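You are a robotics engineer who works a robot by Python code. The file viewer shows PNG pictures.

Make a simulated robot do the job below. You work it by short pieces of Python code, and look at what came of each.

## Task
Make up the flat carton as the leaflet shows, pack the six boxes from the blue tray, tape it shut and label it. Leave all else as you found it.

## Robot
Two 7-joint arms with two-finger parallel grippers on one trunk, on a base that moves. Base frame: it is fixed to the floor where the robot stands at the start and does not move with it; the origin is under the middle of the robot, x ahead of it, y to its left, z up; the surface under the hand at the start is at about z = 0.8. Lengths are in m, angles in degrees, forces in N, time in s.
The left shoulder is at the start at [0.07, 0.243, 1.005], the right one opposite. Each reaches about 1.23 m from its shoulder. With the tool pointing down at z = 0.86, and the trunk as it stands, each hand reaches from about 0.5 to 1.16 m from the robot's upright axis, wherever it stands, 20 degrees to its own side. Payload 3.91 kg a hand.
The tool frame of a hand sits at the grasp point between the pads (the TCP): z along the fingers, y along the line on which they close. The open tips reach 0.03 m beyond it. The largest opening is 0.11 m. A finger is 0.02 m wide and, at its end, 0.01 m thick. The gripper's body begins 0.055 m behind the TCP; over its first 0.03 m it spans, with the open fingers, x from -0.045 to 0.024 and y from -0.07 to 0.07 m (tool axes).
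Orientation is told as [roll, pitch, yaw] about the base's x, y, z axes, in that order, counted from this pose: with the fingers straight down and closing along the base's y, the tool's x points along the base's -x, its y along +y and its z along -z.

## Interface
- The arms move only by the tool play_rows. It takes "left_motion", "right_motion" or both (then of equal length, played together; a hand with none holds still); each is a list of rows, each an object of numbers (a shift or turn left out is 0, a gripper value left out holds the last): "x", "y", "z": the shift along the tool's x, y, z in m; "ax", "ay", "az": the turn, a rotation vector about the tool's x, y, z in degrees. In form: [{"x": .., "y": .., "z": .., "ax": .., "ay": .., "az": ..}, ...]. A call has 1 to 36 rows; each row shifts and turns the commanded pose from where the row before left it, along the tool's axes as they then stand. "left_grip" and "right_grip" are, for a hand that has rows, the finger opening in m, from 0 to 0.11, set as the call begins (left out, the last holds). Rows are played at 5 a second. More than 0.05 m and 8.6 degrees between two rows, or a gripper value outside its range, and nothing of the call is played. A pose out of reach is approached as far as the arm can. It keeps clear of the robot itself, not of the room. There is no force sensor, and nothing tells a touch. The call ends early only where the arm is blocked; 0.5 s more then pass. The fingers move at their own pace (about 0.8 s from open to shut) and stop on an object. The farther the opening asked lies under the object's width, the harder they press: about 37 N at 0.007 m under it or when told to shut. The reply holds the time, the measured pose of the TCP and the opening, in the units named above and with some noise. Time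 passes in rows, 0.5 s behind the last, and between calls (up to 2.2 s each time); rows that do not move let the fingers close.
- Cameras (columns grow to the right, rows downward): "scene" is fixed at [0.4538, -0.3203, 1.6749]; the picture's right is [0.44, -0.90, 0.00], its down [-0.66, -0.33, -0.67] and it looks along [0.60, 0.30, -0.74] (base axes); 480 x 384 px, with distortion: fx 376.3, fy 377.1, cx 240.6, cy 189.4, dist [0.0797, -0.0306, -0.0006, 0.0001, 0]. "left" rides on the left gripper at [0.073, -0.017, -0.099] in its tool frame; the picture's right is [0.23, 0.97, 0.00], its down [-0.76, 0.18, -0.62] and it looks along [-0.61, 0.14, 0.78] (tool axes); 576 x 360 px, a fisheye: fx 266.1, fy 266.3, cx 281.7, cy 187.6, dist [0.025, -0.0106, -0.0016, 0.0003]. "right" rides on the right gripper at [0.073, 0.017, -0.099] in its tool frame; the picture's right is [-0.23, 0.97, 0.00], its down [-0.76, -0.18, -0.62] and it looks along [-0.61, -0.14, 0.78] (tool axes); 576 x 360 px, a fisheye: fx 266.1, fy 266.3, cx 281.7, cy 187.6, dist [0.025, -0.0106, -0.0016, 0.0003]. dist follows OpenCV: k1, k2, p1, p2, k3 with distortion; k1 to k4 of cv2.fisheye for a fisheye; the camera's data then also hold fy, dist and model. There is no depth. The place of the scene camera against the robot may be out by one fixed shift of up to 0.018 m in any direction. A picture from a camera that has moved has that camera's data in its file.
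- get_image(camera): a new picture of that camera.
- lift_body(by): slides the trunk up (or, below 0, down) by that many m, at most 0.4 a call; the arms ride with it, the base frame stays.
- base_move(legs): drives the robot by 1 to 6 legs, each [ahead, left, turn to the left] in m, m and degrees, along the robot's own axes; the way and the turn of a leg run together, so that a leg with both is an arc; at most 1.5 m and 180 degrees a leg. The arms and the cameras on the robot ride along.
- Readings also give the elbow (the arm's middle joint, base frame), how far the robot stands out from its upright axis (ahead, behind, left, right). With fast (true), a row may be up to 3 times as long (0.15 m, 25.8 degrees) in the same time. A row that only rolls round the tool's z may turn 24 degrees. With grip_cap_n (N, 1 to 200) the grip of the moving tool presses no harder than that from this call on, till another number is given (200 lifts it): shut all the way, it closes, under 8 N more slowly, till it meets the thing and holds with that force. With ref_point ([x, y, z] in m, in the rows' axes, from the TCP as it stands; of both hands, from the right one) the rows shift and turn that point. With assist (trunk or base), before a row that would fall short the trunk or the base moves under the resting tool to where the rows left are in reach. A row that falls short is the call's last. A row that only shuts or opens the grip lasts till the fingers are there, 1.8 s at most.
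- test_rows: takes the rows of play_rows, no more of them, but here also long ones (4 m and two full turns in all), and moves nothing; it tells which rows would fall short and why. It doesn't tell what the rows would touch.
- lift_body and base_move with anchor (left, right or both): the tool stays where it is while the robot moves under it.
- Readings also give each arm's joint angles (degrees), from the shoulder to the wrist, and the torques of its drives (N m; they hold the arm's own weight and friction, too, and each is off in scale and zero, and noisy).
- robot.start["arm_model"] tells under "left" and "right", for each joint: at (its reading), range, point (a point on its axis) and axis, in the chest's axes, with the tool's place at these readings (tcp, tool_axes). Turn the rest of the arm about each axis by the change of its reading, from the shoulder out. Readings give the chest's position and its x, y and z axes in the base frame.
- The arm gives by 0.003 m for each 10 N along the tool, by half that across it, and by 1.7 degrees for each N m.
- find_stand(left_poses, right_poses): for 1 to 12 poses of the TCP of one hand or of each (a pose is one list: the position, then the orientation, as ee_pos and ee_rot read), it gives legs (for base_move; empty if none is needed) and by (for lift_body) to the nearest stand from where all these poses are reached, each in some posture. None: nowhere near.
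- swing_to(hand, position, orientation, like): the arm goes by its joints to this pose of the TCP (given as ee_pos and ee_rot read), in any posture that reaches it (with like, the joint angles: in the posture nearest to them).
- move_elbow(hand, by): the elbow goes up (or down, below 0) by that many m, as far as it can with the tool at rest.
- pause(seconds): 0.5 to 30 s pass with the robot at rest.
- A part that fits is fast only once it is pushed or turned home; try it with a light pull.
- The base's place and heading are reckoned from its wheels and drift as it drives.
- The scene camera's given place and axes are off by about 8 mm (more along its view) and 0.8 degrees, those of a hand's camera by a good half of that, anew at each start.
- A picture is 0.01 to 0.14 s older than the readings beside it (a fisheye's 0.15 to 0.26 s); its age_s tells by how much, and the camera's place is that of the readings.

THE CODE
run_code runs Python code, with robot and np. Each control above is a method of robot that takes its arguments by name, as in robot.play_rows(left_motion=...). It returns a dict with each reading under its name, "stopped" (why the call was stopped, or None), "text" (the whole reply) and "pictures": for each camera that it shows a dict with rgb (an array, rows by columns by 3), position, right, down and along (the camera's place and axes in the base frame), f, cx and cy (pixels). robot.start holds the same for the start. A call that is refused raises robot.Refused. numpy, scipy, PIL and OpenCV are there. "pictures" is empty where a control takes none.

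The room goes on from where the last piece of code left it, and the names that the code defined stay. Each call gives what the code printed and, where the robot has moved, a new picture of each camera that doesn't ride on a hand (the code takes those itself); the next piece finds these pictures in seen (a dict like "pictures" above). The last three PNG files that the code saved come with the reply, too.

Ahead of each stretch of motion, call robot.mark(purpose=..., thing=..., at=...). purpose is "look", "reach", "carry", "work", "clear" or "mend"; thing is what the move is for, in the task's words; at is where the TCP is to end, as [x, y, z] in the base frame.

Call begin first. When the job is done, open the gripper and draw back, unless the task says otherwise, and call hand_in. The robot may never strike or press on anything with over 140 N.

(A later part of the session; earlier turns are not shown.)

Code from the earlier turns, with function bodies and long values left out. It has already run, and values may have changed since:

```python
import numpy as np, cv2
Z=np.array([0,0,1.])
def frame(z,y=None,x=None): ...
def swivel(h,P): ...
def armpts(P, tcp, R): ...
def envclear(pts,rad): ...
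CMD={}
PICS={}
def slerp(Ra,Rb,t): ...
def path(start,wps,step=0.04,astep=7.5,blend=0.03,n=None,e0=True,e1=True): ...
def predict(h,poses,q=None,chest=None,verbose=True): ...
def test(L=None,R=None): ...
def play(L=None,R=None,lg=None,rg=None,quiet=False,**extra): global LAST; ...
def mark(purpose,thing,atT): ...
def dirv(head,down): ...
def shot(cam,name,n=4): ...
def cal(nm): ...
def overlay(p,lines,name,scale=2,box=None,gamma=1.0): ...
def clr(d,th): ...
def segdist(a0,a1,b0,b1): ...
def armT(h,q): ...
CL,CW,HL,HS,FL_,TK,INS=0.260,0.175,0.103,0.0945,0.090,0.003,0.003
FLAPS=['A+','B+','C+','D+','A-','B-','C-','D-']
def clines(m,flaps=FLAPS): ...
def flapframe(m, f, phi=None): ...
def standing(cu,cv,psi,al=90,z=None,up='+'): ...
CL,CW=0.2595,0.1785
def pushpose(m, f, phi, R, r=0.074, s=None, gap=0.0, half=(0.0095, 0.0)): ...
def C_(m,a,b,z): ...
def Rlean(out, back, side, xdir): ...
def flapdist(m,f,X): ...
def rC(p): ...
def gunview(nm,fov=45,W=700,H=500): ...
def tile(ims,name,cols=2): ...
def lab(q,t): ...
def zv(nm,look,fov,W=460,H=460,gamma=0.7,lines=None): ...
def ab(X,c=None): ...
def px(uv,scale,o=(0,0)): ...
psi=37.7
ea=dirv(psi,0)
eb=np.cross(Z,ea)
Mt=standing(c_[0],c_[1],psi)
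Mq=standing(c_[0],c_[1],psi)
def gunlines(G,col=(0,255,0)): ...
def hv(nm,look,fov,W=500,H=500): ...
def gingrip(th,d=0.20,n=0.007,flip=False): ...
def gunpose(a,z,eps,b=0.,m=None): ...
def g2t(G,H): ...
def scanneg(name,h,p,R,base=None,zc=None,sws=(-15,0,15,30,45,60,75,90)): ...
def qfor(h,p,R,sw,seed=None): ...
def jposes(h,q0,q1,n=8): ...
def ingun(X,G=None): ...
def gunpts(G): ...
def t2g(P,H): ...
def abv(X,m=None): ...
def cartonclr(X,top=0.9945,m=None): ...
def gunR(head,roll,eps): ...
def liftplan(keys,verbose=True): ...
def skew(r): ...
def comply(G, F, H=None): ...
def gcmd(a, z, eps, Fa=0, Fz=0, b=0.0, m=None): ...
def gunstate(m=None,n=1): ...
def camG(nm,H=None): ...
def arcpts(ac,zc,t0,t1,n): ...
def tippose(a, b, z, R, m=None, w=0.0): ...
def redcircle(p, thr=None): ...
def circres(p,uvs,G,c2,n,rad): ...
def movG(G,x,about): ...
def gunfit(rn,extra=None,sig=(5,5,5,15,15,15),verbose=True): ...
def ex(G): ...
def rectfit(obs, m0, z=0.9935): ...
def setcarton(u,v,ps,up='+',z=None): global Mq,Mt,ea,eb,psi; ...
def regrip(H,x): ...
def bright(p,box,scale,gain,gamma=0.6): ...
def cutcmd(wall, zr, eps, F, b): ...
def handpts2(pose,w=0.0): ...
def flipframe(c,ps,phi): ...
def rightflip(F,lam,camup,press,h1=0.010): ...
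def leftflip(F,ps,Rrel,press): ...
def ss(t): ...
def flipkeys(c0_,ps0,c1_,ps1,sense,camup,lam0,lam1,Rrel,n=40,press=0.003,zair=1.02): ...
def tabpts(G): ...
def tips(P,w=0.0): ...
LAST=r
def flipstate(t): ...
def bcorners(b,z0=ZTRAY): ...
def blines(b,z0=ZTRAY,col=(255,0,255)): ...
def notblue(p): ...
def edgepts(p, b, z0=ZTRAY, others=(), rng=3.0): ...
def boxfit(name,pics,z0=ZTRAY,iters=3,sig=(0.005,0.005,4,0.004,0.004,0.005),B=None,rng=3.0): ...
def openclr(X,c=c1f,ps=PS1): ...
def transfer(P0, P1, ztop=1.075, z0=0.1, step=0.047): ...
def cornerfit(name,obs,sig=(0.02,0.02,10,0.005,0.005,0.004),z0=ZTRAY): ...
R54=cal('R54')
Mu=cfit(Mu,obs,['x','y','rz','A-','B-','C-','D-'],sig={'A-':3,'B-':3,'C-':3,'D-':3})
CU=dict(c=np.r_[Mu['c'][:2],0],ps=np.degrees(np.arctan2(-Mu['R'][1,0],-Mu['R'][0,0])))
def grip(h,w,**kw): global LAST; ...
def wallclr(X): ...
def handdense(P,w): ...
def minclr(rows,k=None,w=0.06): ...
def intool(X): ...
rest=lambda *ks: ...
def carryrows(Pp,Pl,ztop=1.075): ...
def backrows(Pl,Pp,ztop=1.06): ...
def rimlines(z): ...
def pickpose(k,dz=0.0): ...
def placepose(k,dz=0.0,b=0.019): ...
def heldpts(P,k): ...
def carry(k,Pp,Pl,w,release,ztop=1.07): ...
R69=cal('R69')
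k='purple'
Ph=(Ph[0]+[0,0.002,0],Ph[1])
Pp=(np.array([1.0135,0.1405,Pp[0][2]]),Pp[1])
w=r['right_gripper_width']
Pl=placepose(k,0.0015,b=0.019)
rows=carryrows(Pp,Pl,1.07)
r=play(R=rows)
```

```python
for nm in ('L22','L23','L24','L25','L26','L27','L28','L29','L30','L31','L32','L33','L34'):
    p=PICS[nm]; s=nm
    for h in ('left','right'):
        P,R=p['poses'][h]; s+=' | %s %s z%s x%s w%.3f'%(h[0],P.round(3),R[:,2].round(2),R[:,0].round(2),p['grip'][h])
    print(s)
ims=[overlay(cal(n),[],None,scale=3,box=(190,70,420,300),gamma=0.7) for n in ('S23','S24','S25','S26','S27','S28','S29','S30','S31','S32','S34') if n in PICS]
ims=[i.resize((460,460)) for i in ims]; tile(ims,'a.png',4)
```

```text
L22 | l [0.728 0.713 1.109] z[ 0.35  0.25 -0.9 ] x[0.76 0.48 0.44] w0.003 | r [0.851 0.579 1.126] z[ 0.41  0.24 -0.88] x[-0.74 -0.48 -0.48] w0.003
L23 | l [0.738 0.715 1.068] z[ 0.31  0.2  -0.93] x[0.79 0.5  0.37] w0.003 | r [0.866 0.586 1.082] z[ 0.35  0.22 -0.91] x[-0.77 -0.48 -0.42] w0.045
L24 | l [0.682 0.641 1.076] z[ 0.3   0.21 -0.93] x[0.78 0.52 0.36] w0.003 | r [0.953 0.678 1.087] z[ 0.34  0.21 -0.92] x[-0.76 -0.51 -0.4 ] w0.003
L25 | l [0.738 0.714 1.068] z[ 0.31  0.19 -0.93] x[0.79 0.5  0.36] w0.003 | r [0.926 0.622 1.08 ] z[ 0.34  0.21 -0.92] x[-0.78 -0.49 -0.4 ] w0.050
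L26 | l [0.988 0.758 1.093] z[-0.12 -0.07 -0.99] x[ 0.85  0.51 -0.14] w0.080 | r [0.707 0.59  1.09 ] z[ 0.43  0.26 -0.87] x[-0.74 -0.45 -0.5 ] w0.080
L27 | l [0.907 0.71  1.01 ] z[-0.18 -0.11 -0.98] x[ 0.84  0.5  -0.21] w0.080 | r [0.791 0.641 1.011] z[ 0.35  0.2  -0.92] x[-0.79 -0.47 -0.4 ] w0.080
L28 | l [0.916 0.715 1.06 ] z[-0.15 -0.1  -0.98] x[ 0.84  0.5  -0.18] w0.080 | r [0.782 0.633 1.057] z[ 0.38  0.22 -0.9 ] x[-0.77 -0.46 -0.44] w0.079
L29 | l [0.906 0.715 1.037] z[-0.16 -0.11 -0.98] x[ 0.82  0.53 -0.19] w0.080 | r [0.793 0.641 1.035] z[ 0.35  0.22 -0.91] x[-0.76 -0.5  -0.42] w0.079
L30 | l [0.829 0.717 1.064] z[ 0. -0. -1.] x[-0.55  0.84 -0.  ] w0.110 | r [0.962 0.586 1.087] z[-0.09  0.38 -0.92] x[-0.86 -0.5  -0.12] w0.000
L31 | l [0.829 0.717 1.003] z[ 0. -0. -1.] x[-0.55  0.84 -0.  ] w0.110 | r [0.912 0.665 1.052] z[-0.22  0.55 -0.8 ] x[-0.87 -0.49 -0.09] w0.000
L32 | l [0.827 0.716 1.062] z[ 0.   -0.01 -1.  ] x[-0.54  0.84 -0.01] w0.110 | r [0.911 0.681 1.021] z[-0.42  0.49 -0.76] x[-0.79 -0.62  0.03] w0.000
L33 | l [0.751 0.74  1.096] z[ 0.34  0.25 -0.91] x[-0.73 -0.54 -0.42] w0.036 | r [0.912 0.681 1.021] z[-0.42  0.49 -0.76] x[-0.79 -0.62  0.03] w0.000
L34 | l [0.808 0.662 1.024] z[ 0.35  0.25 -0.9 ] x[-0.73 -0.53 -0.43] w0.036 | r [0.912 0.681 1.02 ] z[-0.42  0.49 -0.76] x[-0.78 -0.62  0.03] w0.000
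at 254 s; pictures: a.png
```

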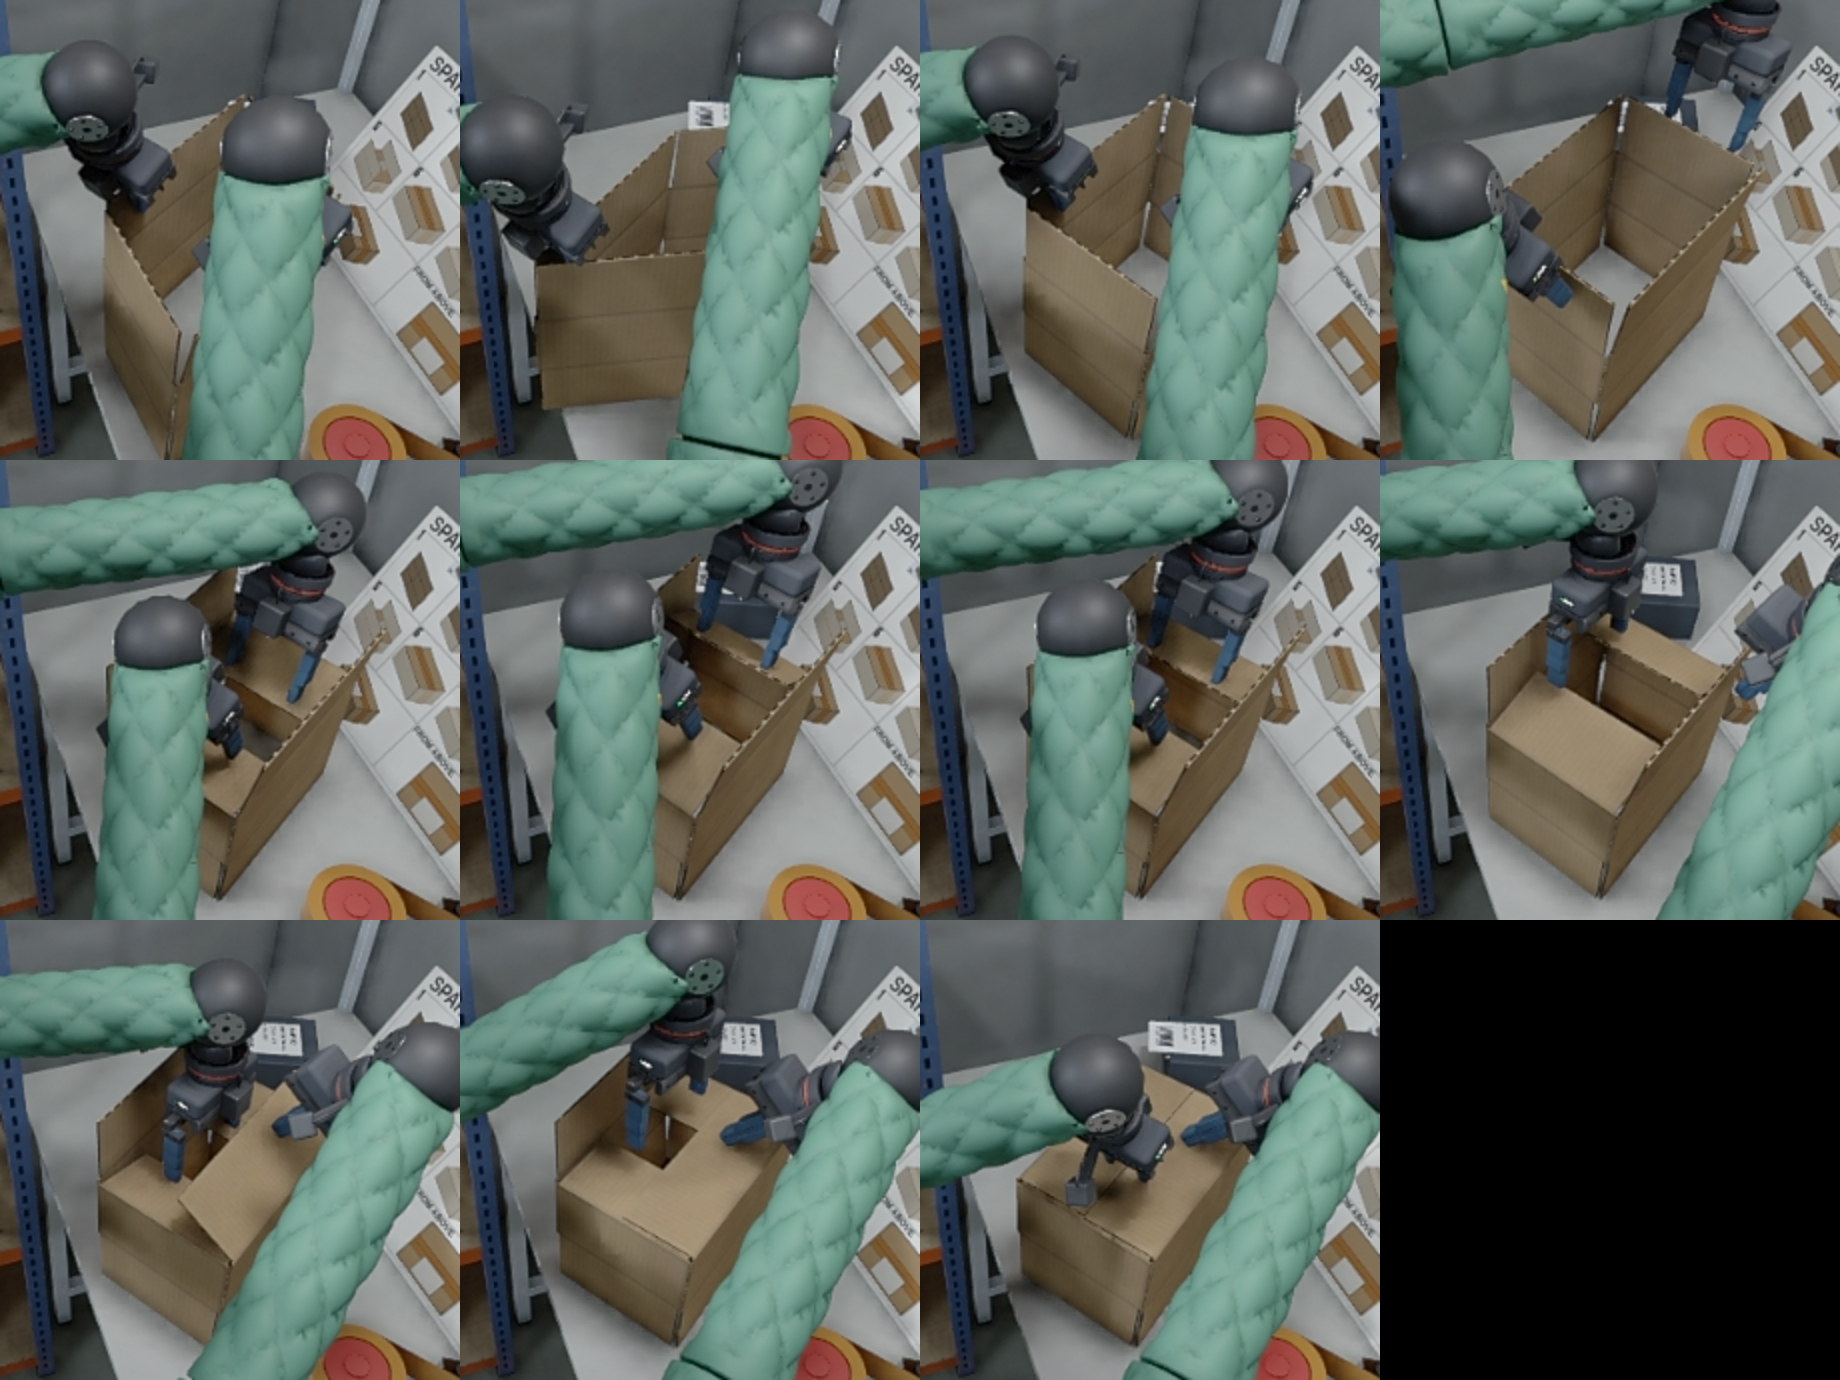

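```python
def settop(u,v,ps):
    global Mq,Mt,psi,ea,eb,CU
    psi=ps; ea=dirv(psi,0); eb=np.cross(Z,ea); CU=dict(c=np.array([u,v,0.]),ps=ps)
    Mq=standing(u,v,psi,z=0.853); Mq['f']={k:90 for k in ('A-','B-','C-','D-')}     # "+" now means the top
    Mt=standing(u,v,psi,z=0.853); Mt['f']={k:90 for k in FLAPS}
settop(CU['c'][0],CU['c'][1],CU['ps']); zs=0.853+HS/2; zl=0.853+HL/2
RLv=frame(-Z,x=eb); BL=0.044
def leftfar(phi,r=0.076,gap=0.0):
    f=np.radians(phi); ac=CL/2+(0.0015+gap)*np.cos(f)-r*np.sin(f); zc=zs+r*np.cos(f)+(0.0015+gap)*np.sin(f)
    if phi>90: zc+=0.010*np.tan(f-np.pi/2)
    return C_(Mq,ac-0.055,BL,zc+0.03),RLv
def rightnear(phi,r=0.055,gap=0.0):
    R=Rlean(0,np.interp(phi,[0,100],[38,52]),-1,-ea); o,e,d,n=flapframe(Mq,'D+',phi)
    s=(C_(Mq,0,-0.022,0)-o)@e
    return pushpose(Mq,'D+',phi,R,r=r,s=s,gap=gap)
PL0=leftfar(0,gap=0.009); PR0=rightnear(0,gap=0.012)
p0,R0r=CMD['right']; pl,Rl=CMD['left']
A=path(CMD['right'],[(np.r_[p0[:2],1.04],R0r)],step=0.047,e1=False)
Rmid=slerp(R0r,PR0[1],0.5)
B=path(A[-1],[(np.r_[p0[:2],1.06]-ea*0.02,slerp(R0r,PR0[1],0.15)),(np.r_[PR0[0][:2],1.06]-ea*0.012,slerp(R0r,PR0[1],0.7)),PR0],step=0.04,astep=8.2,blend=0.015,e0=False)
RR1=A+B
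wl=[(C_(Mq,-0.01,0.15,0.975),slerp(Rl,RLv,0.25)),(C_(Mq,0.05,0.125,1.06),slerp(Rl,RLv,0.6)),(np.r_[PL0[0][:2],1.06],RLv),PL0]
LL1=path(CMD['left'],wl,n=len(RR1),blend=0.02); print(len(RR1),len(path(CMD['left'],wl,astep=8.2,blend=0.02)))
def lefthand(P,w):
    X=handdense(P,w); Y=(X-P[0])@P[1]; Y[:,1]*=-1; return Y@P[1].T+P[0]
for Pl_,Pr_ in zip(LL1,RR1):
    XL=lefthand(Pl_,0.11); XR=handdense(Pr_,0.057)
    print((abv(Pl_[0])*1000).round(0),(abv(Pr_[0])*1000).round(0),'L %.3f R %.3f LR %.3f'%(wallclr(XL),wallclr(XR),np.linalg.norm(XL[:,None]-XR[None],axis=2).min()))
test(LL1,RR1)
phL=[0,6,15,25,35,45,55,65,75,85,93,97,98]; phR=[0,14,30,44,56,67,77,86,93,97,98,98,98]
LL2=[leftfar(p) for p in phL]; RR2=[rightnear(p) for p in phR]
for Pl_,Pr_,a_,b_ in zip(LL2,RR2,phL,phR):
    XL=lefthand(Pl_,0.11); XR=handdense(Pr_,0.0); m=dict(Mq); m['f']=dict(Mq['f'],**{'B+':a_,'D+':b_})
    print(a_,b_,'L-nearflap %.3f L-C %.3f R-A %.3f LR %.3f'%(flapdist(m,'D+',XL),flapdist(m,'C+',XL),flapdist(m,'A+',XR),np.linalg.norm(XL[:,None]-XR[None],axis=2).min()))
test(LL1+LL2,RR1+RR2)
```

```text
18 17
[-34. 153. 905.] [-65. -19. 885.] L 0.000 R 0.006 LR 0.031
[-27. 152. 926.] [-65. -19. 924.] L 0.000 R 0.006 LR 0.045
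[-20. 151. 947.] [-65. -19. 963.] L 0.000 R 0.021 LR 0.057
[-12. 150. 967.] [ -65.  -19. 1001.] L 0.000 R 0.025 LR 0.070
[ -3. 147. 985.] [ -65.  -19. 1040.] L 0.000 R 0.028 LR 0.082
[   8.  142. 1001.] [ -76.  -19. 1051.] L 0.006 R 0.026 LR 0.082
[  20.  138. 1017.] [ -88.  -19. 1060.] L 0.017 R 0.029 LR 0.085
[  31.  133. 1033.] [-102.  -20. 1060.] L 0.028 R 0.029 LR 0.093
[  42.  128. 1049.] [-117.  -20. 1060.] L 0.040 R 0.030 LR 0.105
[  51.  120. 1059.] [-132.  -20. 1060.] L 0.045 R 0.034 LR 0.118
[  58.  108. 1060.] [-146.  -21. 1060.] L 0.035 R 0.036 LR 0.126
[  63.   94. 1060.] [-161.  -21. 1060.] L 0.029 R 0.036 LR 0.137
[  69.   81. 1060.] [-175.  -22. 1060.] L 0.028 R 0.041 LR 0.151
[  75.   68. 1060.] [-179.  -22. 1046.] L 0.029 R 0.034 LR 0.158
[  81.   54. 1060.] [-176.  -22. 1024.] L 0.031 R 0.015 LR 0.163
[  85.   44. 1046.] [-173.  -22. 1001.] L 0.021 R 0.011 LR 0.167
[  85.   44. 1018.] [-170.  -22.  986.] L 0.009 R 0.011 LR 0.165
[  85.   44. 1006.] [-169.  -22.  979.] L 0.009 R 0.012 LR 0.165
predict left n 18 ikerr 0.0001 margin 16 (j6) {'shelf': np.float64(0.017), 'table': np.float64(0.171), 'wall': np.float64(0.204)} q_end [ 54.  18. -55.  70.  50. -95. -48.] sw 54
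predict right n 18 ikerr 0.0001 margin 20 (j7) {'shelf': np.float64(0.306), 'table': np.float64(0.225), 'wall': np.float64(0.349)} q_end [  70.   29. -108.  114.   22.  -77.  100.] sw 91
every row is in reach
0 0 L-nearflap 0.140 L-C 0.034 R-A 0.056 LR 0.150
6 14 L-nearflap 0.110 L-C 0.034 R-A 0.056 LR 0.128
15 30 L-nearflap 0.075 L-C 0.034 R-A 0.050 LR 0.103
25 44 L-nearflap 0.046 L-C 0.034 R-A 0.040 LR 0.082
35 56 L-nearflap 0.026 L-C 0.034 R-A 0.032 LR 0.069
45 67 L-nearflap 0.019 L-C 0.034 R-A 0.025 LR 0.060
55 77 L-nearflap 0.023 L-C 0.034 R-A 0.017 LR 0.053
65 86 L-nearflap 0.026 L-C 0.031 R-A 0.011 LR 0.049
75 93 L-nearflap 0.023 L-C 0.023 R-A 0.009 LR 0.047
85 97 L-nearflap 0.014 L-C 0.020 R-A 0.009 LR 0.046
93 98 L-nearflap 0.005 L-C 0.014 R-A 0.009 LR 0.048
97 98 L-nearflap 0.001 L-C 0.010 R-A 0.009 LR 0.048
98 98 L-nearflap 0.000 L-C 0.009 R-A 0.009 LR 0.048
predict left n 31 ikerr 0.0002 margin 16 (j6) {'shelf': np.float64(0.017), 'table': np.float64(0.171), 'wall': np.float64(0.204)} q_end [ 45.  22. -57.  79.  47. -92. -43.] sw 54
predict right n 31 ikerr 0.0002 margin 20 (j7) {'shelf': np.float64(0.306), 'table': np.float64(0.189), 'wall': np.float64(0.348)} q_end [  66.   26. -110.  102.    4.  -72.  105.] sw 93
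every row is in reach
at 254 s; pictures: scene
```

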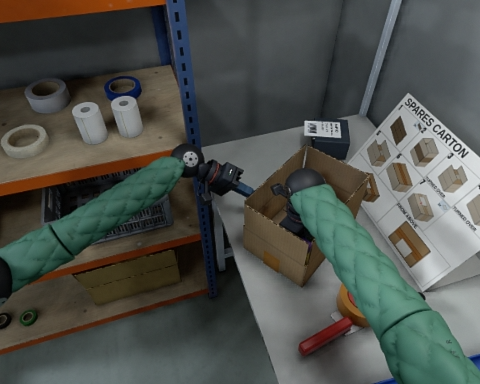

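```python
import inspect
import types
names=[k for k,v in globals().items() if isinstance(v,types.FunctionType)]
print(names)
shot('scene','S75'); shot('left','L65'); shot('right','R78')
overlay(cal('S75'),clines(Mq),'a.png',scale=2)
tile([overlay(cal('L65'),clines(Mq),None,scale=1.5) if False else overlay(cal('L65'),clines(Mq),None,scale=1),overlay(cal('R78'),clines(Mq),None,scale=1)],'b.png',cols=2)
print(CMD)
for nm,rows in (('LL1',LL1),('RR1',RR1),('LL2',LL2),('RR2',RR2)):
    print(nm,len(rows))
    for P in rows: print('  ',abv(P[0]).round(3),'z',(P[1][:,2]@np.stack([ea,eb,Z],1)).round(2),'x',(P[1][:,0]@np.stack([ea,eb,Z],1)).round(2))
```

```text
['snap', 'camR', 'Kof', 'proj', 'ray', 'hit', 'hitplane', 'tri', 'planeview', 'crop', 'avg', 'toT', 'toB', 'rpy2R', 'R2rpy', 'rodr', 'fk', 'logR', 'ik', 'frame', 'Rz', 'Ry', 'Rx', 'st', 'swivel', 'ik7', 'wflip', 'margin', 'dbox', 'armpts', 'envclear', 'chestT', 'scan', 'showscan', 'readpose', 'state', 'meanpose', 'picT', 'shot', 'save', 'chest_of', 'report', 'slerp', 'dense', 'cost', 'sample', 'profile', 'nrows', 'path', 'path2', 'torows', 'predict', 'test', 'play', 'mark', 'swing', 'dirv', 'topview', 'montage', 'toolpts', 'least_squares', 'mount', 'withpose', 'corr', 'toolfromcam', 'bundle', 'cal', 'overlay', 'plan_tri', 'pose_est', 'clr', 'dragpose', 'drag2', 'segdist', 'armT', 'jointpath', 'neg', 'upright', 'trial', 'cgeom', 'clines', 'cfit', 'pri', 'tcp_from_corner', 'roi', 'featmontage', 'flapframe', 'pinchpose', 'standing', 'flap_to_tool', 'tool_on_flap', 'cpose', 'keytraj', 'cpoints', 'leafdist', 'cclear', 'inplane', 'f', 'reskew', 'level', 'pushpose', 'RLf', 'RRn', 'RRt', 'RLt', 'C_', 'Rlean', 'handpts', 'flapdist', 'rC', 'cornerpose', 'fn', 'gunview', 'tile', 'lab', 'zv', 'ab', 'px', 'gunlines', 'hv', 'gingrip',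 'gunpose', 'g2t', 'scanneg', 'qfor', 'jposes', 'ingun', 'gunpts', 't2g', 'abv', 'cartonclr', 'gunR', 'liftplan', 'skew', 'comply', 'gcmd', 'gunstate', 'camG', 'arcpts', 'tippose', 'redcircle', 'circres', 'movG', 'gunfit', 'ex', 'rectfit', 'setcarton', 'regrip', 'bright', 'cutcmd', 'brentq', 'handpts2', 'flipframe', 'rightflip', 'leftflip', 'ss', 'flipkeys', 'tabpts', 'tips', 'flipstate', 'loc', 'cl', 'map_coordinates', 'gaussian_filter', 'bcorners', 'blines', 'notblue', 'edgepts', 'boxfit', 'pickpose', 'openclr', 'placepose', 'transfer', 'cornerfit', 'grip', 'heldpts', 'wallclr', 'handdense', 'minclr', 'intool', 'rest', 'carryrows', 'backrows', 'rimlines', 'carry', 'settop', 'leftfar', 'rightnear', 'lefthand']
{'left': (array([0.73956068, 0.7823053 , 0.89525051]), array([[-0.52253192, -0.33514342,  0.78398934],
       [-0.81116521,  0.47863441, -0.33603587],
       [-0.26262406, -0.81153434, -0.52195844]])), 'right': (array([0.81598373, 0.62556536, 0.8678    ]), array([[-0.57551209,  0.81779327,  0.        ],
       [ 0.81779327,  0.57551209,  0.        ],
       [ 0.        ,  0.        , -1.        ]]))}
LL1 18
   [-0.034  0.153  0.905] z [ 0.42 -0.73 -0.54] x [-0.91 -0.31 -0.28]
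   [-0.027  0.152  0.926] z [ 0.36 -0.73 -0.58] x [-0.93 -0.19 -0.33]
   [-0.02   0.151  0.947] z [ 0.29 -0.72 -0.63] x [-0.93 -0.07 -0.36]
   [-0.012  0.15   0.967] z [ 0.23 -0.7  -0.67] x [-0.92  0.06 -0.38]
   [-0.003  0.147  0.985] z [ 0.18 -0.68 -0.71] x [-0.9   0.19 -0.4 ]
   [0.008 0.142 1.001] z [ 0.13 -0.64 -0.76] x [-0.86  0.31 -0.41]
   [0.02  0.138 1.017] z [ 0.08 -0.6  -0.8 ] x [-0.81  0.43 -0.4 ]
   [0.031 0.133 1.033] z [ 0.04 -0.54 -0.84] x [-0.75  0.54 -0.39]
   [0.042 0.128 1.049] z [ 0.01 -0.48 -0.87] x [-0.67  0.64 -0.36]
   [0.051 0.12  1.059] z [-0.02 -0.42 -0.91] x [-0.59  0.74 -0.33]
   [0.058 0.108 1.06 ] z [-0.03 -0.35 -0.94] x [-0.5   0.82 -0.29]
   [0.063 0.094 1.06 ] z [-0.04 -0.28 -0.96] x [-0.4   0.88 -0.24]
   [0.069 0.081 1.06 ] z [-0.04 -0.21 -0.98] x [-0.3   0.94 -0.18]
   [0.075 0.068 1.06 ] z [-0.03 -0.13 -0.99] x [-0.19  0.97 -0.12]
   [0.081 0.054 1.06 ] z [-0.02 -0.06 -1.  ] x [-0.08  0.99 -0.06]
   [0.085 0.044 1.046] z [ 0.  0. -1.] x [0. 1. 0.]
   [0.085 0.044 1.018] z [ 0.  0. -1.] x [0. 1. 0.]
   [0.085 0.044 1.006] z [ 0.  0. -1.] x [0. 1. 0.]
RR1 18
   [-0.065 -0.019  0.885] z [ 0.  0. -1.] x [0. 1. 0.]
   [-0.065 -0.019  0.924] z [ 0.  0. -1.] x [0. 1. 0.]
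   [-0.065 -0.019  0.963] z [ 0.  0. -1.] x [0. 1. 0.]
   [-0.065 -0.019  1.001] z [ 0.  0. -1.] x [0. 1. 0.]
   [-0.065 -0.019  1.04 ] z [ 0.  0. -1.] x [0. 1. 0.]
   [-0.076 -0.019  1.051] z [ 0.05 -0.04 -1.  ] x [-0.12  0.99 -0.05]
   [-0.088 -0.019  1.06 ] z [ 0.1  -0.07 -0.99] x [-0.24  0.96 -0.1 ]
   [-0.102 -0.02   1.06 ] z [ 0.15 -0.1  -0.98] x [-0.36  0.92 -0.15]
   [-0.117 -0.02   1.06 ] z [ 0.21 -0.12 -0.97] x [-0.46  0.86 -0.21]
   [-0.132 -0.02   1.06 ] z [ 0.26 -0.13 -0.96] x [-0.56  0.79 -0.26]
   [-0.146 -0.021  1.06 ] z [ 0.32 -0.14 -0.94] x [-0.64  0.7  -0.32]
   [-0.161 -0.021  1.06 ] z [ 0.38 -0.13 -0.92] x [-0.7   0.6  -0.38]
   [-0.175 -0.022  1.06 ] z [ 0.43 -0.12 -0.89] x [-0.75  0.49 -0.43]
   [-0.179 -0.022  1.046] z [ 0.49 -0.1  -0.87] x [-0.79  0.37 -0.49]
   [-0.176 -0.022  1.024] z [ 0.54 -0.07 -0.84] x [-0.81  0.25 -0.54]
   [-0.173 -0.022  1.001] z [ 0.58 -0.04 -0.81] x [-0.81  0.13 -0.58]
   [-0.17  -0.022  0.986] z [ 0.61 -0.01 -0.8 ] x [-0.8   0.04 -0.61]
   [-0.169 -0.022  0.979] z [ 0.62  0.   -0.79] x [-0.79  0.   -0.62]
LL2 13
   [0.076 0.044 1.006] z [ 0.  0. -1.] x [0. 1. 0.]
   [0.068 0.044 1.006] z [ 0.  0. -1.] x [0. 1. 0.]
   [0.057 0.044 1.004] z [ 0.  0. -1.] x [0. 1. 0.]
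   [0.044 0.044 1.   ] z [ 0.  0. -1.] x [0. 1. 0.]
   [0.032 0.044 0.993] z [ 0.  0. -1.] x [0. 1. 0.]
   [0.022 0.044 0.985] z [ 0.  0. -1.] x [0. 1. 0.]
   [0.013 0.044 0.975] z [ 0.  0. -1.] x [0. 1. 0.]
   [0.007 0.044 0.964] z [ 0.  0. -1.] x [0. 1. 0.]
   [0.002 0.044 0.951] z [ 0.  0. -1.] x [0. 1. 0.]
   [-0.001  0.044  0.938] z [ 0.  0. -1.] x [0. 1. 0.]
   [-0.001  0.044  0.928] z [ 0.  0. -1.] x [0. 1. 0.]
   [-0.001  0.044  0.924] z [ 0.  0. -1.] x [0. 1. 0.]
   [-0.001  0.044  0.923] z [ 0.  0. -1.] x [0. 1. 0.]
RR2 13
   [-0.157 -0.022  0.979] z [ 0.62  0.   -0.79] x [-0.79  0.   -0.62]
   [-0.143 -0.022  0.978] z [ 0.64  0.   -0.77] x [-0.77 -0.   -0.64]
   [-0.126 -0.022  0.972] z [ 0.67  0.   -0.74] x [-0.74 -0.   -0.67]
   [-0.114 -0.022  0.963] z [ 0.7   0.   -0.72] x [-0.72  0.   -0.7 ]
   [-0.108 -0.022  0.955] z [ 0.72  0.   -0.7 ] x [-0.7  -0.   -0.72]
   [-0.103 -0.022  0.947] z [ 0.74 -0.   -0.68] x [-0.68 -0.   -0.74]
   [-0.1   -0.022  0.939] z [ 0.75 -0.   -0.66] x [-0.66 -0.   -0.75]
   [-0.098 -0.022  0.932] z [ 0.77  0.   -0.64] x [-0.64  0.   -0.77]
   [-0.098 -0.022  0.925] z [ 0.78  0.   -0.63] x [-0.63  0.   -0.78]
   [-0.097 -0.022  0.922] z [ 0.78  0.   -0.62] x [-0.62  0.   -0.78]
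   [-0.097 -0.022  0.921] z [ 0.78 -0.   -0.62] x [-0.62 -0.   -0.78]
   [-0.097 -0.022  0.921] z [ 0.78 -0.   -0.62] x [-0.62 -0.   -0.78]
   [-0.097 -0.022  0.921] z [ 0.78 -0.   -0.62] x [-0.62 -0.   -0.78]
at 254 s; pictures: a.png, b.png
```

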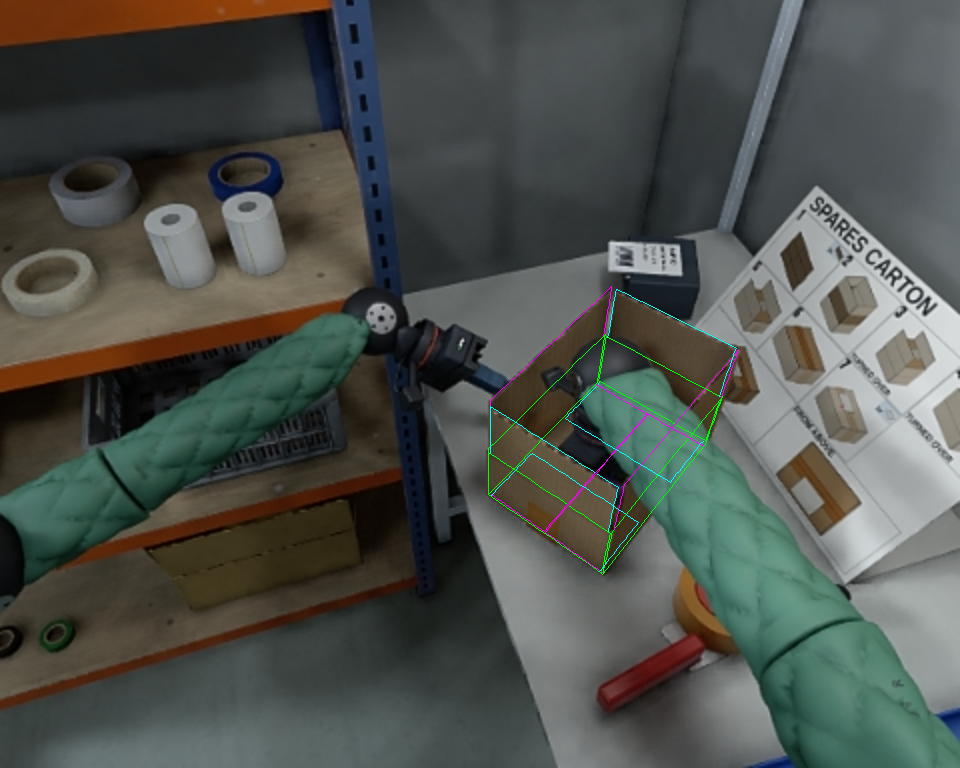

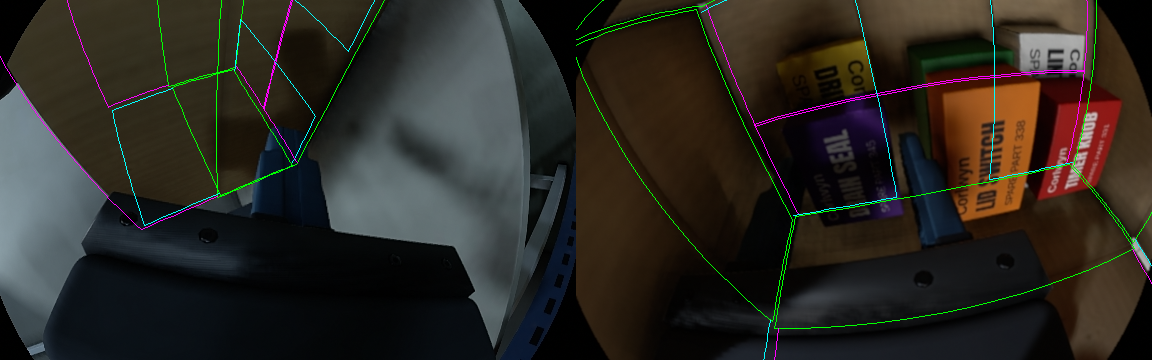

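```python
qs=predict('left',LL1+LL2)
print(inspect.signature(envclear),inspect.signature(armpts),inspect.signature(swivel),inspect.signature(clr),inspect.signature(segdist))
for P,q in zip(LL1+LL2,qs):
    p,R,Pj=armT('left',q)
    print(q.round(0),'sw',round(swivel('left',q)) if True else '', 'elbow',Pj[3].round(3),'wrist',Pj[5].round(3))
print(LAST['text'])
```

```text
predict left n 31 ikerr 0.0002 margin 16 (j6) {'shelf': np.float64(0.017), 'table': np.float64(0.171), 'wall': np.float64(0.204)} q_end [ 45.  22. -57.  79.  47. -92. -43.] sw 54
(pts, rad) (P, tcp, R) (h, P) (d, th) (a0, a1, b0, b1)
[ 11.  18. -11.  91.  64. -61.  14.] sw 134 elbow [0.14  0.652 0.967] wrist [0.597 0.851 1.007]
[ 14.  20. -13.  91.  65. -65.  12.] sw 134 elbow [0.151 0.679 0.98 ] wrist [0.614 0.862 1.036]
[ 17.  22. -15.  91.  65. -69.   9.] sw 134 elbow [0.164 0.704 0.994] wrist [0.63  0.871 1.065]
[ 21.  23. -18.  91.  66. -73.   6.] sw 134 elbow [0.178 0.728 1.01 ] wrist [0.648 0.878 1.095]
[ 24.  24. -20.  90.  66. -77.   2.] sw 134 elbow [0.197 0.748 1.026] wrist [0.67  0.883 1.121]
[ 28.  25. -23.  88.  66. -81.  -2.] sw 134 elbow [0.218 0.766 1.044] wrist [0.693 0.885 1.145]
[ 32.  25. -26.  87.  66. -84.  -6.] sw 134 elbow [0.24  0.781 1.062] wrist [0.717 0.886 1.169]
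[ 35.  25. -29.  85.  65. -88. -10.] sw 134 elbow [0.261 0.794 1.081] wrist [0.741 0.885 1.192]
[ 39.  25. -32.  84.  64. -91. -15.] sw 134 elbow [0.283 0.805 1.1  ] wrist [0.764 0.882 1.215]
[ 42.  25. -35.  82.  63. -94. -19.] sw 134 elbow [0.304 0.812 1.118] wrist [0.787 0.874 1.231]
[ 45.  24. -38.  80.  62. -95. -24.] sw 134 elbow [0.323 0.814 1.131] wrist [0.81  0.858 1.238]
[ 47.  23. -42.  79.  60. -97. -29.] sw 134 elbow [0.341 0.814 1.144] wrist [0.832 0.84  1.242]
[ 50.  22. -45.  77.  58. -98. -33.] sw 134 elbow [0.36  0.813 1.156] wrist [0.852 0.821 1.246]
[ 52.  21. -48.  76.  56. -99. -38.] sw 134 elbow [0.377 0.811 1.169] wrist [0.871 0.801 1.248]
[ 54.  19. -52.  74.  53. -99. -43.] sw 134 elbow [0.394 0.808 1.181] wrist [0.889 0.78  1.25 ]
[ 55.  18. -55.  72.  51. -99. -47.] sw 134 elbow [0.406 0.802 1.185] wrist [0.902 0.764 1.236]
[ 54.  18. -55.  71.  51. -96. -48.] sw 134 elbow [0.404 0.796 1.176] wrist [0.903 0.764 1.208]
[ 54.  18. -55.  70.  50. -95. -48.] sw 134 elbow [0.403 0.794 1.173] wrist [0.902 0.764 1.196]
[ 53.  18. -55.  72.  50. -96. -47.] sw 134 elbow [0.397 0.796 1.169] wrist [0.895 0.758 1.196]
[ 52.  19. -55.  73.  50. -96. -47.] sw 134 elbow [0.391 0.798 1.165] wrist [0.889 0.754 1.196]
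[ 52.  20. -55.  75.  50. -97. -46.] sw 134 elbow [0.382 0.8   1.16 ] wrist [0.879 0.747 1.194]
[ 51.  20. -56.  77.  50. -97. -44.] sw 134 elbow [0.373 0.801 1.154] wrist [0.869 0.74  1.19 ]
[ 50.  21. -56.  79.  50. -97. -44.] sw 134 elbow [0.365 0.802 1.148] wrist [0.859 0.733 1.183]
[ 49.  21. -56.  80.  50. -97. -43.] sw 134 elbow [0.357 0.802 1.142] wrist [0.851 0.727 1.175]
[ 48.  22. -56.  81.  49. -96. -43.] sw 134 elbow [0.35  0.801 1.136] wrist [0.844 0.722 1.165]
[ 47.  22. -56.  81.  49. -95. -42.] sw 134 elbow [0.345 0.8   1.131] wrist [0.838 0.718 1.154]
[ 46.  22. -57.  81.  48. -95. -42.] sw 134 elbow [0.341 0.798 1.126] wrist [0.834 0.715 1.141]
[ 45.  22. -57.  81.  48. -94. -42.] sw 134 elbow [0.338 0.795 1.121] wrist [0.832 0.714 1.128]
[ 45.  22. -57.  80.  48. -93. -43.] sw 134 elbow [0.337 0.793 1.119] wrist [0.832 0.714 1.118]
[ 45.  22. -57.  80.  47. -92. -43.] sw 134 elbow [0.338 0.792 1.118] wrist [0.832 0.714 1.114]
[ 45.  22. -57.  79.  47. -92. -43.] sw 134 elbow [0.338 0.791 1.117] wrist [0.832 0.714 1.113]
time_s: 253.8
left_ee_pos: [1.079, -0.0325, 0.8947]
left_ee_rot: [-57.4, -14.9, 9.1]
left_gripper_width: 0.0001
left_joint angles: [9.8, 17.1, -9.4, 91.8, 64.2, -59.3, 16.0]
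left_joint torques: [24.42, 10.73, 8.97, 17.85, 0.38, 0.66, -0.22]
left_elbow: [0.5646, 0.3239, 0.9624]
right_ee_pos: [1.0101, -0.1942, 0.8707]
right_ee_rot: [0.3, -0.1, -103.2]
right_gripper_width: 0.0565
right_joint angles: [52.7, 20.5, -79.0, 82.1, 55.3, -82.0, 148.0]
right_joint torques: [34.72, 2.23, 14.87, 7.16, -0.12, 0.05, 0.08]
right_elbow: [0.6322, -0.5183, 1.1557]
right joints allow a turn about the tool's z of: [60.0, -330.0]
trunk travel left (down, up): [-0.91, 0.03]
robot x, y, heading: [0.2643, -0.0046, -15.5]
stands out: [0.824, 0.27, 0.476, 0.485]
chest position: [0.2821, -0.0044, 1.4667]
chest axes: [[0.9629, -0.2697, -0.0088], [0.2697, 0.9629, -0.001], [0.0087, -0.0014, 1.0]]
at 254 s; pictures: none, as the robot has not moved
```

```python
def xd(ang): return -ea*np.cos(np.radians(ang))+eb*np.sin(np.radians(ang))
P0=CMD['left']; print(P0[1].T@np.stack([ea,eb,Z],1))
wl=[(C_(Mq,-0.028,0.150,0.955),Rlean(36,32,1,xd(-4))),(C_(Mq,-0.005,0.135,1.03),Rlean(18,20,1,xd(18))),(C_(Mq,0.045,0.085,1.058),Rlean(6,6,1,xd(55))),(PL0[0]+Z*0.045,PL0[1]),PL0]
LL1=path(P0,wl,step=0.04,astep=7.8,n=None); print(len(LL1))
qs=predict('left',LL1+LL2)
for P,q in zip(LL1,qs):
    p,R,Pj=armT('left',q)
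    print(abv(P[0]).round(3),q.round(0),'elbow',Pj[3].round(3),'wrist',Pj[5].round(3),'clr closed %.3f open %.3f'%(wallclr(lefthand(P,0.0)),wallclr(lefthand(P,0.11))))
```

```text
[[-0.89415847 -0.36264201 -0.26262406]
 [ 0.00138186  0.58430309 -0.81153434]
 [ 0.4477485  -0.72600321 -0.52195844]]
20
predict left n 33 ikerr 0.0002 margin 16 (j6) {'shelf': np.float64(0.054), 'table': np.float64(0.179), 'wall': np.float64(0.249)} q_end [ 45.  21. -57.  79.  47. -92. -43.] sw 54
[-0.035  0.153  0.907] [ 11.  18. -11.  93.  60. -60.  19.] elbow [0.137 0.647 0.965] wrist [0.596 0.841 1.015] clr closed 0.031 open 0.000
[-0.031  0.151  0.933] [ 12.  19. -13.  96.  51. -64.  27.] elbow [0.144 0.665 0.973] wrist [0.609 0.828 1.058] clr closed 0.031 open 0.000
[-0.027  0.149  0.956] [ 15.  20. -16.  99.  44. -69.  31.] elbow [0.156 0.683 0.982] wrist [0.624 0.817 1.095] clr closed 0.032 open 0.001
[-0.022  0.146  0.974] [ 18.  22. -19.  99.  43. -73.  29.] elbow [0.168 0.706 0.995] wrist [0.64  0.815 1.121] clr closed 0.030 open 0.001
[-0.017  0.143  0.99 ] [ 21.  23. -21.  99.  42. -77.  27.] elbow [0.181 0.727 1.009] wrist [0.656 0.811 1.146] clr closed 0.029 open 0.006
[-0.012  0.14   1.007] [ 24.  24. -24.  99.  41. -80.  24.] elbow [0.196 0.746 1.024] wrist [0.671 0.806 1.169] clr closed 0.028 open 0.010
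[-0.007  0.136  1.022] [ 27.  25. -28.  99.  40. -84.  21.] elbow [0.211 0.763 1.04 ] wrist [0.687 0.799 1.19 ] clr closed 0.025 open 0.013
[0.    0.13  1.032] [ 30.  26. -30.  98.  41. -87.  17.] elbow [0.229 0.777 1.055] wrist [0.706 0.796 1.205] clr closed 0.023 open 0.019
[0.009 0.121 1.038] [ 33.  26. -33.  96.  43. -89.  11.] elbow [0.248 0.787 1.07 ] wrist [0.727 0.795 1.214] clr closed 0.020 open 0.024
[0.017 0.113 1.042] [ 36.  25. -36.  94.  44. -91.   5.] elbow [0.268 0.795 1.084] wrist [0.749 0.793 1.223] clr closed 0.019 open 0.029
[0.026 0.104 1.047] [ 39.  25. -38.  91.  45. -93.  -0.] elbow [0.288 0.801 1.099] wrist [0.771 0.79  1.231] clr closed 0.020 open 0.033
[0.035 0.095 1.052] [ 42.  24. -41.  89.  46. -95.  -6.] elbow [0.308 0.806 1.114] wrist [0.793 0.786 1.238] clr closed 0.024 open 0.036
[0.043 0.087 1.056] [ 45.  23. -44.  86.  47. -97. -12.] elbow [0.328 0.809 1.129] wrist [0.814 0.78  1.244] clr closed 0.028 open 0.036
[0.052 0.078 1.057] [ 47.  22. -46.  84.  48. -98. -19.] elbow [0.344 0.81  1.141] wrist [0.833 0.777 1.245] clr closed 0.029 open 0.033
[0.06  0.07  1.055] [ 49.  22. -48.  81.  49. -98. -26.] elbow [0.359 0.809 1.152] wrist [0.85  0.775 1.245] clr closed 0.029 open 0.030
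[0.068 0.061 1.054] [ 51.  21. -50.  78.  50. -99. -33.] elbow [0.375 0.808 1.163] wrist [0.868 0.772 1.244] clr closed 0.031 open 0.028
[0.077 0.053 1.053] [ 53.  20. -52.  75.  51. -99. -40.] elbow [0.391 0.805 1.175] wrist [0.885 0.768 1.243] clr closed 0.036 open 0.026
[0.083 0.046 1.044] [ 55.  19. -54.  73.  51. -99. -47.] elbow [0.403 0.802 1.182] wrist [0.899 0.764 1.234] clr closed 0.036 open 0.018
[0.085 0.044 1.018] [ 54.  18. -55.  71.  50. -96. -48.] elbow [0.404 0.795 1.175] wrist [0.903 0.764 1.208] clr closed 0.033 open 0.009
[0.085 0.044 1.006] [ 53.  18. -55.  70.  50. -96. -48.] elbow [0.403 0.793 1.171] wrist [0.902 0.764 1.196] clr closed 0.033 open 0.009
at 254 s; pictures: none, as the robot has not moved
```

```python
R0=CMD['right']
wr=[(C_(Mq,-0.065,-0.019,1.04),R0[1]),(C_(Mq,-0.10,-0.02,1.055),slerp(R0[1],PR0[1],0.22)),(C_(Mq,-0.175,-0.022,1.05),slerp(R0[1],PR0[1],0.68)),PR0]
RR1=path(R0,wr,step=0.04,astep=7.8,n=len(LL1))
qr=predict('right',RR1+RR2)
def hh(A,wa,B,wb): return np.linalg.norm(lefthand(A,wa)[:,None]-handdense(B,wb)[None],axis=2).min()
for k,(A,B) in enumerate(zip(LL1+LL2,RR1+RR2)):
    wa=0 if k<7 else 0.11; wb=0.057 if k<9 else 0
    print(k,abv(B[0]).round(3),'hh %.3f'%hh(A,wa,B,wb),'R wall %.3f'%wallclr(handdense(B,wb)),qr[k].round(0))
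print(test(LL1+LL2,RR1+RR2))
```

```text
predict right n 33 ikerr 0.0002 margin 20 (j7) {'shelf': np.float64(0.308), 'table': np.float64(0.189), 'wall': np.float64(0.348)} q_end [  66.   26. -110.  102.    4.  -72.  105.] sw 93
0 [-0.065 -0.019  0.884] hh 0.074 R wall 0.006 [ 53.  20. -79.  82.  56. -82. 148.]
1 [-0.065 -0.019  0.92 ] hh 0.062 R wall 0.006 [ 54.  21. -78.  85.  57. -85. 149.]
2 [-0.065 -0.019  0.955] hh 0.052 R wall 0.015 [ 56.  22. -77.  87.  59. -88. 150.]
3 [-0.065 -0.019  0.991] hh 0.056 R wall 0.025 [ 57.  23. -76.  90.  60. -90. 151.]
4 [-0.066 -0.019  1.027] hh 0.058 R wall 0.023 [ 59.  23. -75.  92.  62. -92. 152.]
5 [-0.074 -0.019  1.043] hh 0.053 R wall 0.021 [ 60.  24. -76.  94.  61. -94. 149.]
6 [-0.086 -0.02   1.049] hh 0.037 R wall 0.020 [ 61.  24. -78.  97.  59. -94. 145.]
7 [-0.097 -0.02   1.053] hh 0.041 R wall 0.022 [ 62.  25. -80. 100.  57. -94. 142.]
8 [-0.109 -0.02   1.054] hh 0.067 R wall 0.023 [ 63.  26. -82. 102.  55. -94. 138.]
9 [-0.121 -0.021  1.054] hh 0.075 R wall 0.024 [ 64.  26. -84. 105.  52. -94. 134.]
10 [-0.133 -0.021  1.053] hh 0.090 R wall 0.024 [ 65.  27. -87. 107.  49. -93. 131.]
11 [-0.144 -0.021  1.052] hh 0.108 R wall 0.025 [ 66.  27. -89. 110.  47. -93. 127.]
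12 [-0.156 -0.022  1.051] hh 0.116 R wall 0.028 [ 67.  28. -91. 112.  44. -92. 124.]
13 [-0.167 -0.022  1.049] hh 0.131 R wall 0.033 [ 68.  28. -94. 114.  41. -91. 120.]
14 [-0.173 -0.022  1.042] hh 0.144 R wall 0.029 [ 68.  29. -97. 116.  37. -89. 116.]
15 [-0.173 -0.022  1.027] hh 0.154 R wall 0.019 [ 69.  29. -99. 116.  34. -86. 112.]
16 [-0.172 -0.022  1.011] hh 0.166 R wall 0.014 [  69.   29. -102.  115.   30.  -83.  108.]
17 [-0.171 -0.022  0.995] hh 0.174 R wall 0.013 [  69.   29. -105.  115.   26.  -80.  104.]
18 [-0.17  -0.022  0.984] hh 0.171 R wall 0.012 [  70.   29. -107.  114.   23.  -78.  101.]
19 [-0.169 -0.022  0.979] hh 0.170 R wall 0.012 [  70.   29. -108.  114.   22.  -77.  100.]
20 [-0.157 -0.022  0.979] hh 0.150 R wall 0.000 [  70.   29. -107.  113.   23.  -76.   99.]
21 [-0.143 -0.022  0.978] hh 0.128 R wall 0.000 [  70.   28. -108.  111.   21.  -75.  100.]
22 [-0.126 -0.022  0.972] hh 0.103 R wall 0.002 [  70.   28. -108.  109.   19.  -74.  100.]
23 [-0.114 -0.022  0.963] hh 0.082 R wall 0.001 [  69.   27. -108.  107.   16.  -73.  101.]
24 [-0.108 -0.022  0.955] hh 0.069 R wall 0.005 [  69.   27. -108.  106.   14.  -73.  101.]
25 [-0.103 -0.022  0.947] hh 0.060 R wall 0.001 [  68.   27. -109.  105.   11.  -72.  102.]
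26 [-0.1   -0.022  0.939] hh 0.053 R wall 0.000 [  67.   26. -109.  104.    9.  -72.  103.]
27 [-0.098 -0.022  0.932] hh 0.049 R wall 0.000 [  67.   26. -109.  103.    7.  -72.  104.]
28 [-0.098 -0.022  0.925] hh 0.047 R wall 0.001 [  66.   26. -110.  103.    6.  -72.  105.]
29 [-0.097 -0.022  0.922] hh 0.046 R wall 0.001 [  66.   26. -110.  102.    5.  -72.  105.]
30 [-0.097 -0.022  0.921] hh 0.048 R wall 0.001 [  66.   26. -110.  102.    4.  -72.  105.]
31 [-0.097 -0.022  0.921] hh 0.048 R wall 0.001 [  66.   26. -110.  102.    4.  -72.  105.]
32 [-0.097 -0.022  0.921] hh 0.048 R wall 0.001 [  66.   26. -110.  102.    4.  -72.  105.]
predict left n 33 ikerr 0.0002 margin 16 (j6) {'shelf': np.float64(0.054), 'table': np.float64(0.179), 'wall': np.float64(0.249)} q_end [ 45.  21. -57.  79.  47. -92. -43.] sw 54
predict right n 33 ikerr 0.0002 margin 20 (j7) {'shelf': np.float64(0.308), 'table': np.float64(0.189), 'wall': np.float64(0.348)} q_end [  66.   26. -110.  102.    4.  -72.  105.] sw 93
every row is in reach
None
at 254 s; pictures: scene
```

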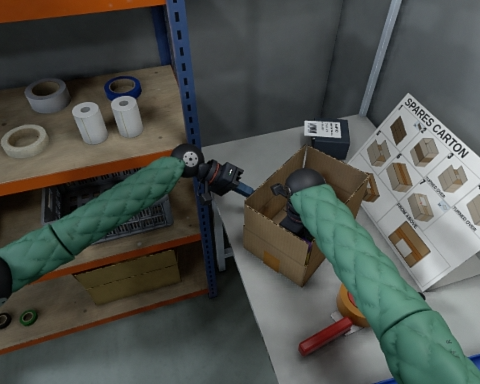

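```python
wl=[(C_(Mq,-0.028,0.153,0.955),Rlean(37,32,1,xd(-4))),(C_(Mq,-0.002,0.145,1.03),Rlean(20,19,1,xd(18))),(C_(Mq,0.048,0.088,1.058),Rlean(7,6,1,xd(55))),(PL0[0]+Z*0.045,PL0[1]),PL0]
LL1=path(P0,wl,step=0.04,astep=7.8,n=20)
print([round(hh(A,0 if k<7 else 0.11,B,0.057),3) for k,(A,B) in enumerate(zip(LL1,RR1))])
predict('left',LL1)
mark('reach','top short flaps of the carton',PL0[0])
r=play(L=LL1[:7],R=RR1[:7])
print(r['stopped'])
if not r['stopped']:
    shot('scene','S76',2)
    r=play(L=LL1[7:],R=RR1[7:],lg=0.11,rg=0.0)
shot('scene','S77'); shot('left','L66'); shot('right','R79')
overlay(cal('S77'),clines(Mq),'a.png',scale=2)
tile([overlay(cal('L66'),clines(Mq),None,scale=1),overlay(cal('R79'),clines(Mq),None,scale=1)],'b.png',cols=2)
```

```text
[np.float64(0.075), np.float64(0.064), np.float64(0.056), np.float64(0.059), np.float64(0.064), np.float64(0.062), np.float64(0.045), np.float64(0.051), np.float64(0.075), np.float64(0.084), np.float64(0.097), np.float64(0.11), np.float64(0.121), np.float64(0.134), np.float64(0.143), np.float64(0.151), np.float64(0.158), np.float64(0.164), np.float64(0.165), np.float64(0.165)]
predict left n 20 ikerr 0.0001 margin 16 (j6) {'shelf': np.float64(0.053), 'table': np.float64(0.179), 'wall': np.float64(0.248)} q_end [ 53.  18. -55.  70.  50. -96. -48.] sw 53
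t 256.4 stopped: None
  left p [0.7757 0.7944 1.0231] z [ 0.45 -0.1  -0.89] w 0.0001  err [ 3.  -0.3 -0.9] mm [-0.1  0.1  0. ] deg
     q [ 27.8  26.  -26.7  99.6  43.1 -84.7  20.2] sw 37 elbow [0.21 0.77 1.04] tau [33.4, 10.94, 13.11, 14.64, -0.1, 0.69, -0.23]
  right p [0.8009 0.613  1.0509] z [ 0.1  -0.01 -1.  ] w 0.0565  err [ 1.5 -0.1  2. ] mm [-0.2 -0.1 -0.1] deg
     q [ 62.   24.6 -77.7  98.8  59.2 -95.  146.5] sw 71 elbow [0.86 0.11 1.23] tau [34.68, 2.86, 16.44, 7.12, -0.12, 0.09, 0.08]
None
t 260.1 stopped: None
  left p [0.9056 0.7645 1.0084] z [-0. -0. -1.] w 0.1092  err [3.  0.9 2.2] mm [-0.1  0.2 -0.1] deg
     q [ 53.4  18.5 -54.5  72.2  49.9 -96.7 -47.5] sw 53 elbow [0.4  0.79 1.17] tau [45.96, 2.24, 16.17, 12.66, -0.19, 0.12, -0.2]
  right p [0.734  0.5633 0.9799] z [ 0.5   0.36 -0.79] w 0.0  err [1.5 0.1 1. ] mm [0.4 0.  0. ] deg
     q [  70.5   28.8 -107.9  115.6   22.   -78.2  101. ] sw 92 elbow [0.88 0.09 1.29] tau [29.73, 3.49, 16.16, 5.57, -0.56, -0.11, 0.19]
at 260 s; pictures: scene, a.png, b.png
```

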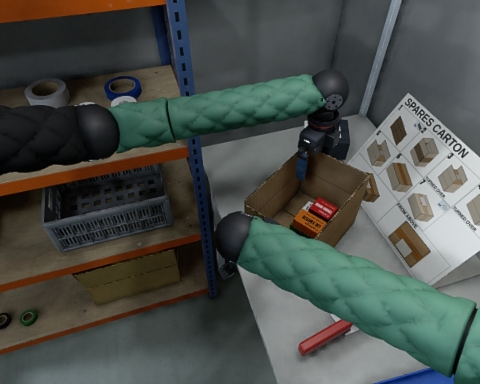

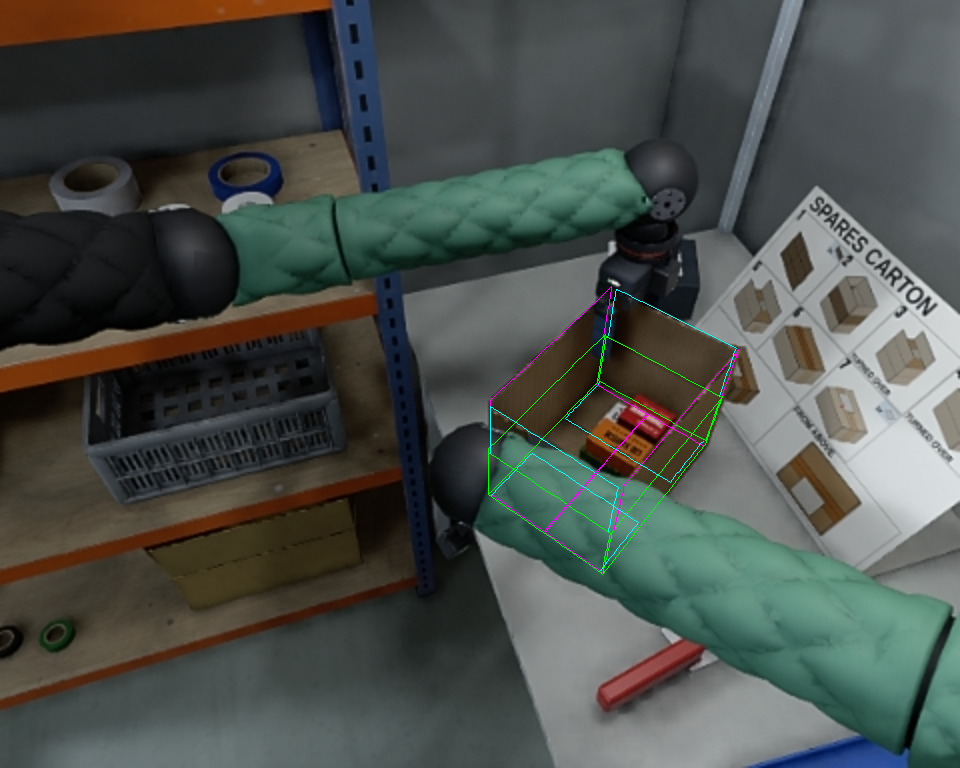

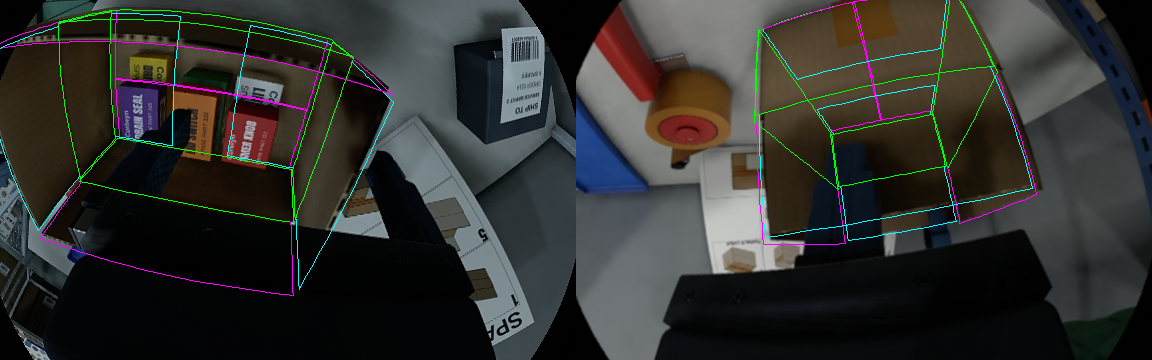

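```python
overlay(cal('L66'),clines(Mq),'a.png',scale=2,gamma=0.55)
overlay(cal('L66'),[],'b.png',scale=4,box=(280,20,576,300),gamma=0.5)
overlay(cal('R79'),[],'c.png',scale=3,box=(150,0,500,300),gamma=0.5)
```

```text
at 260 s; pictures: a.png, b.png, c.png
```

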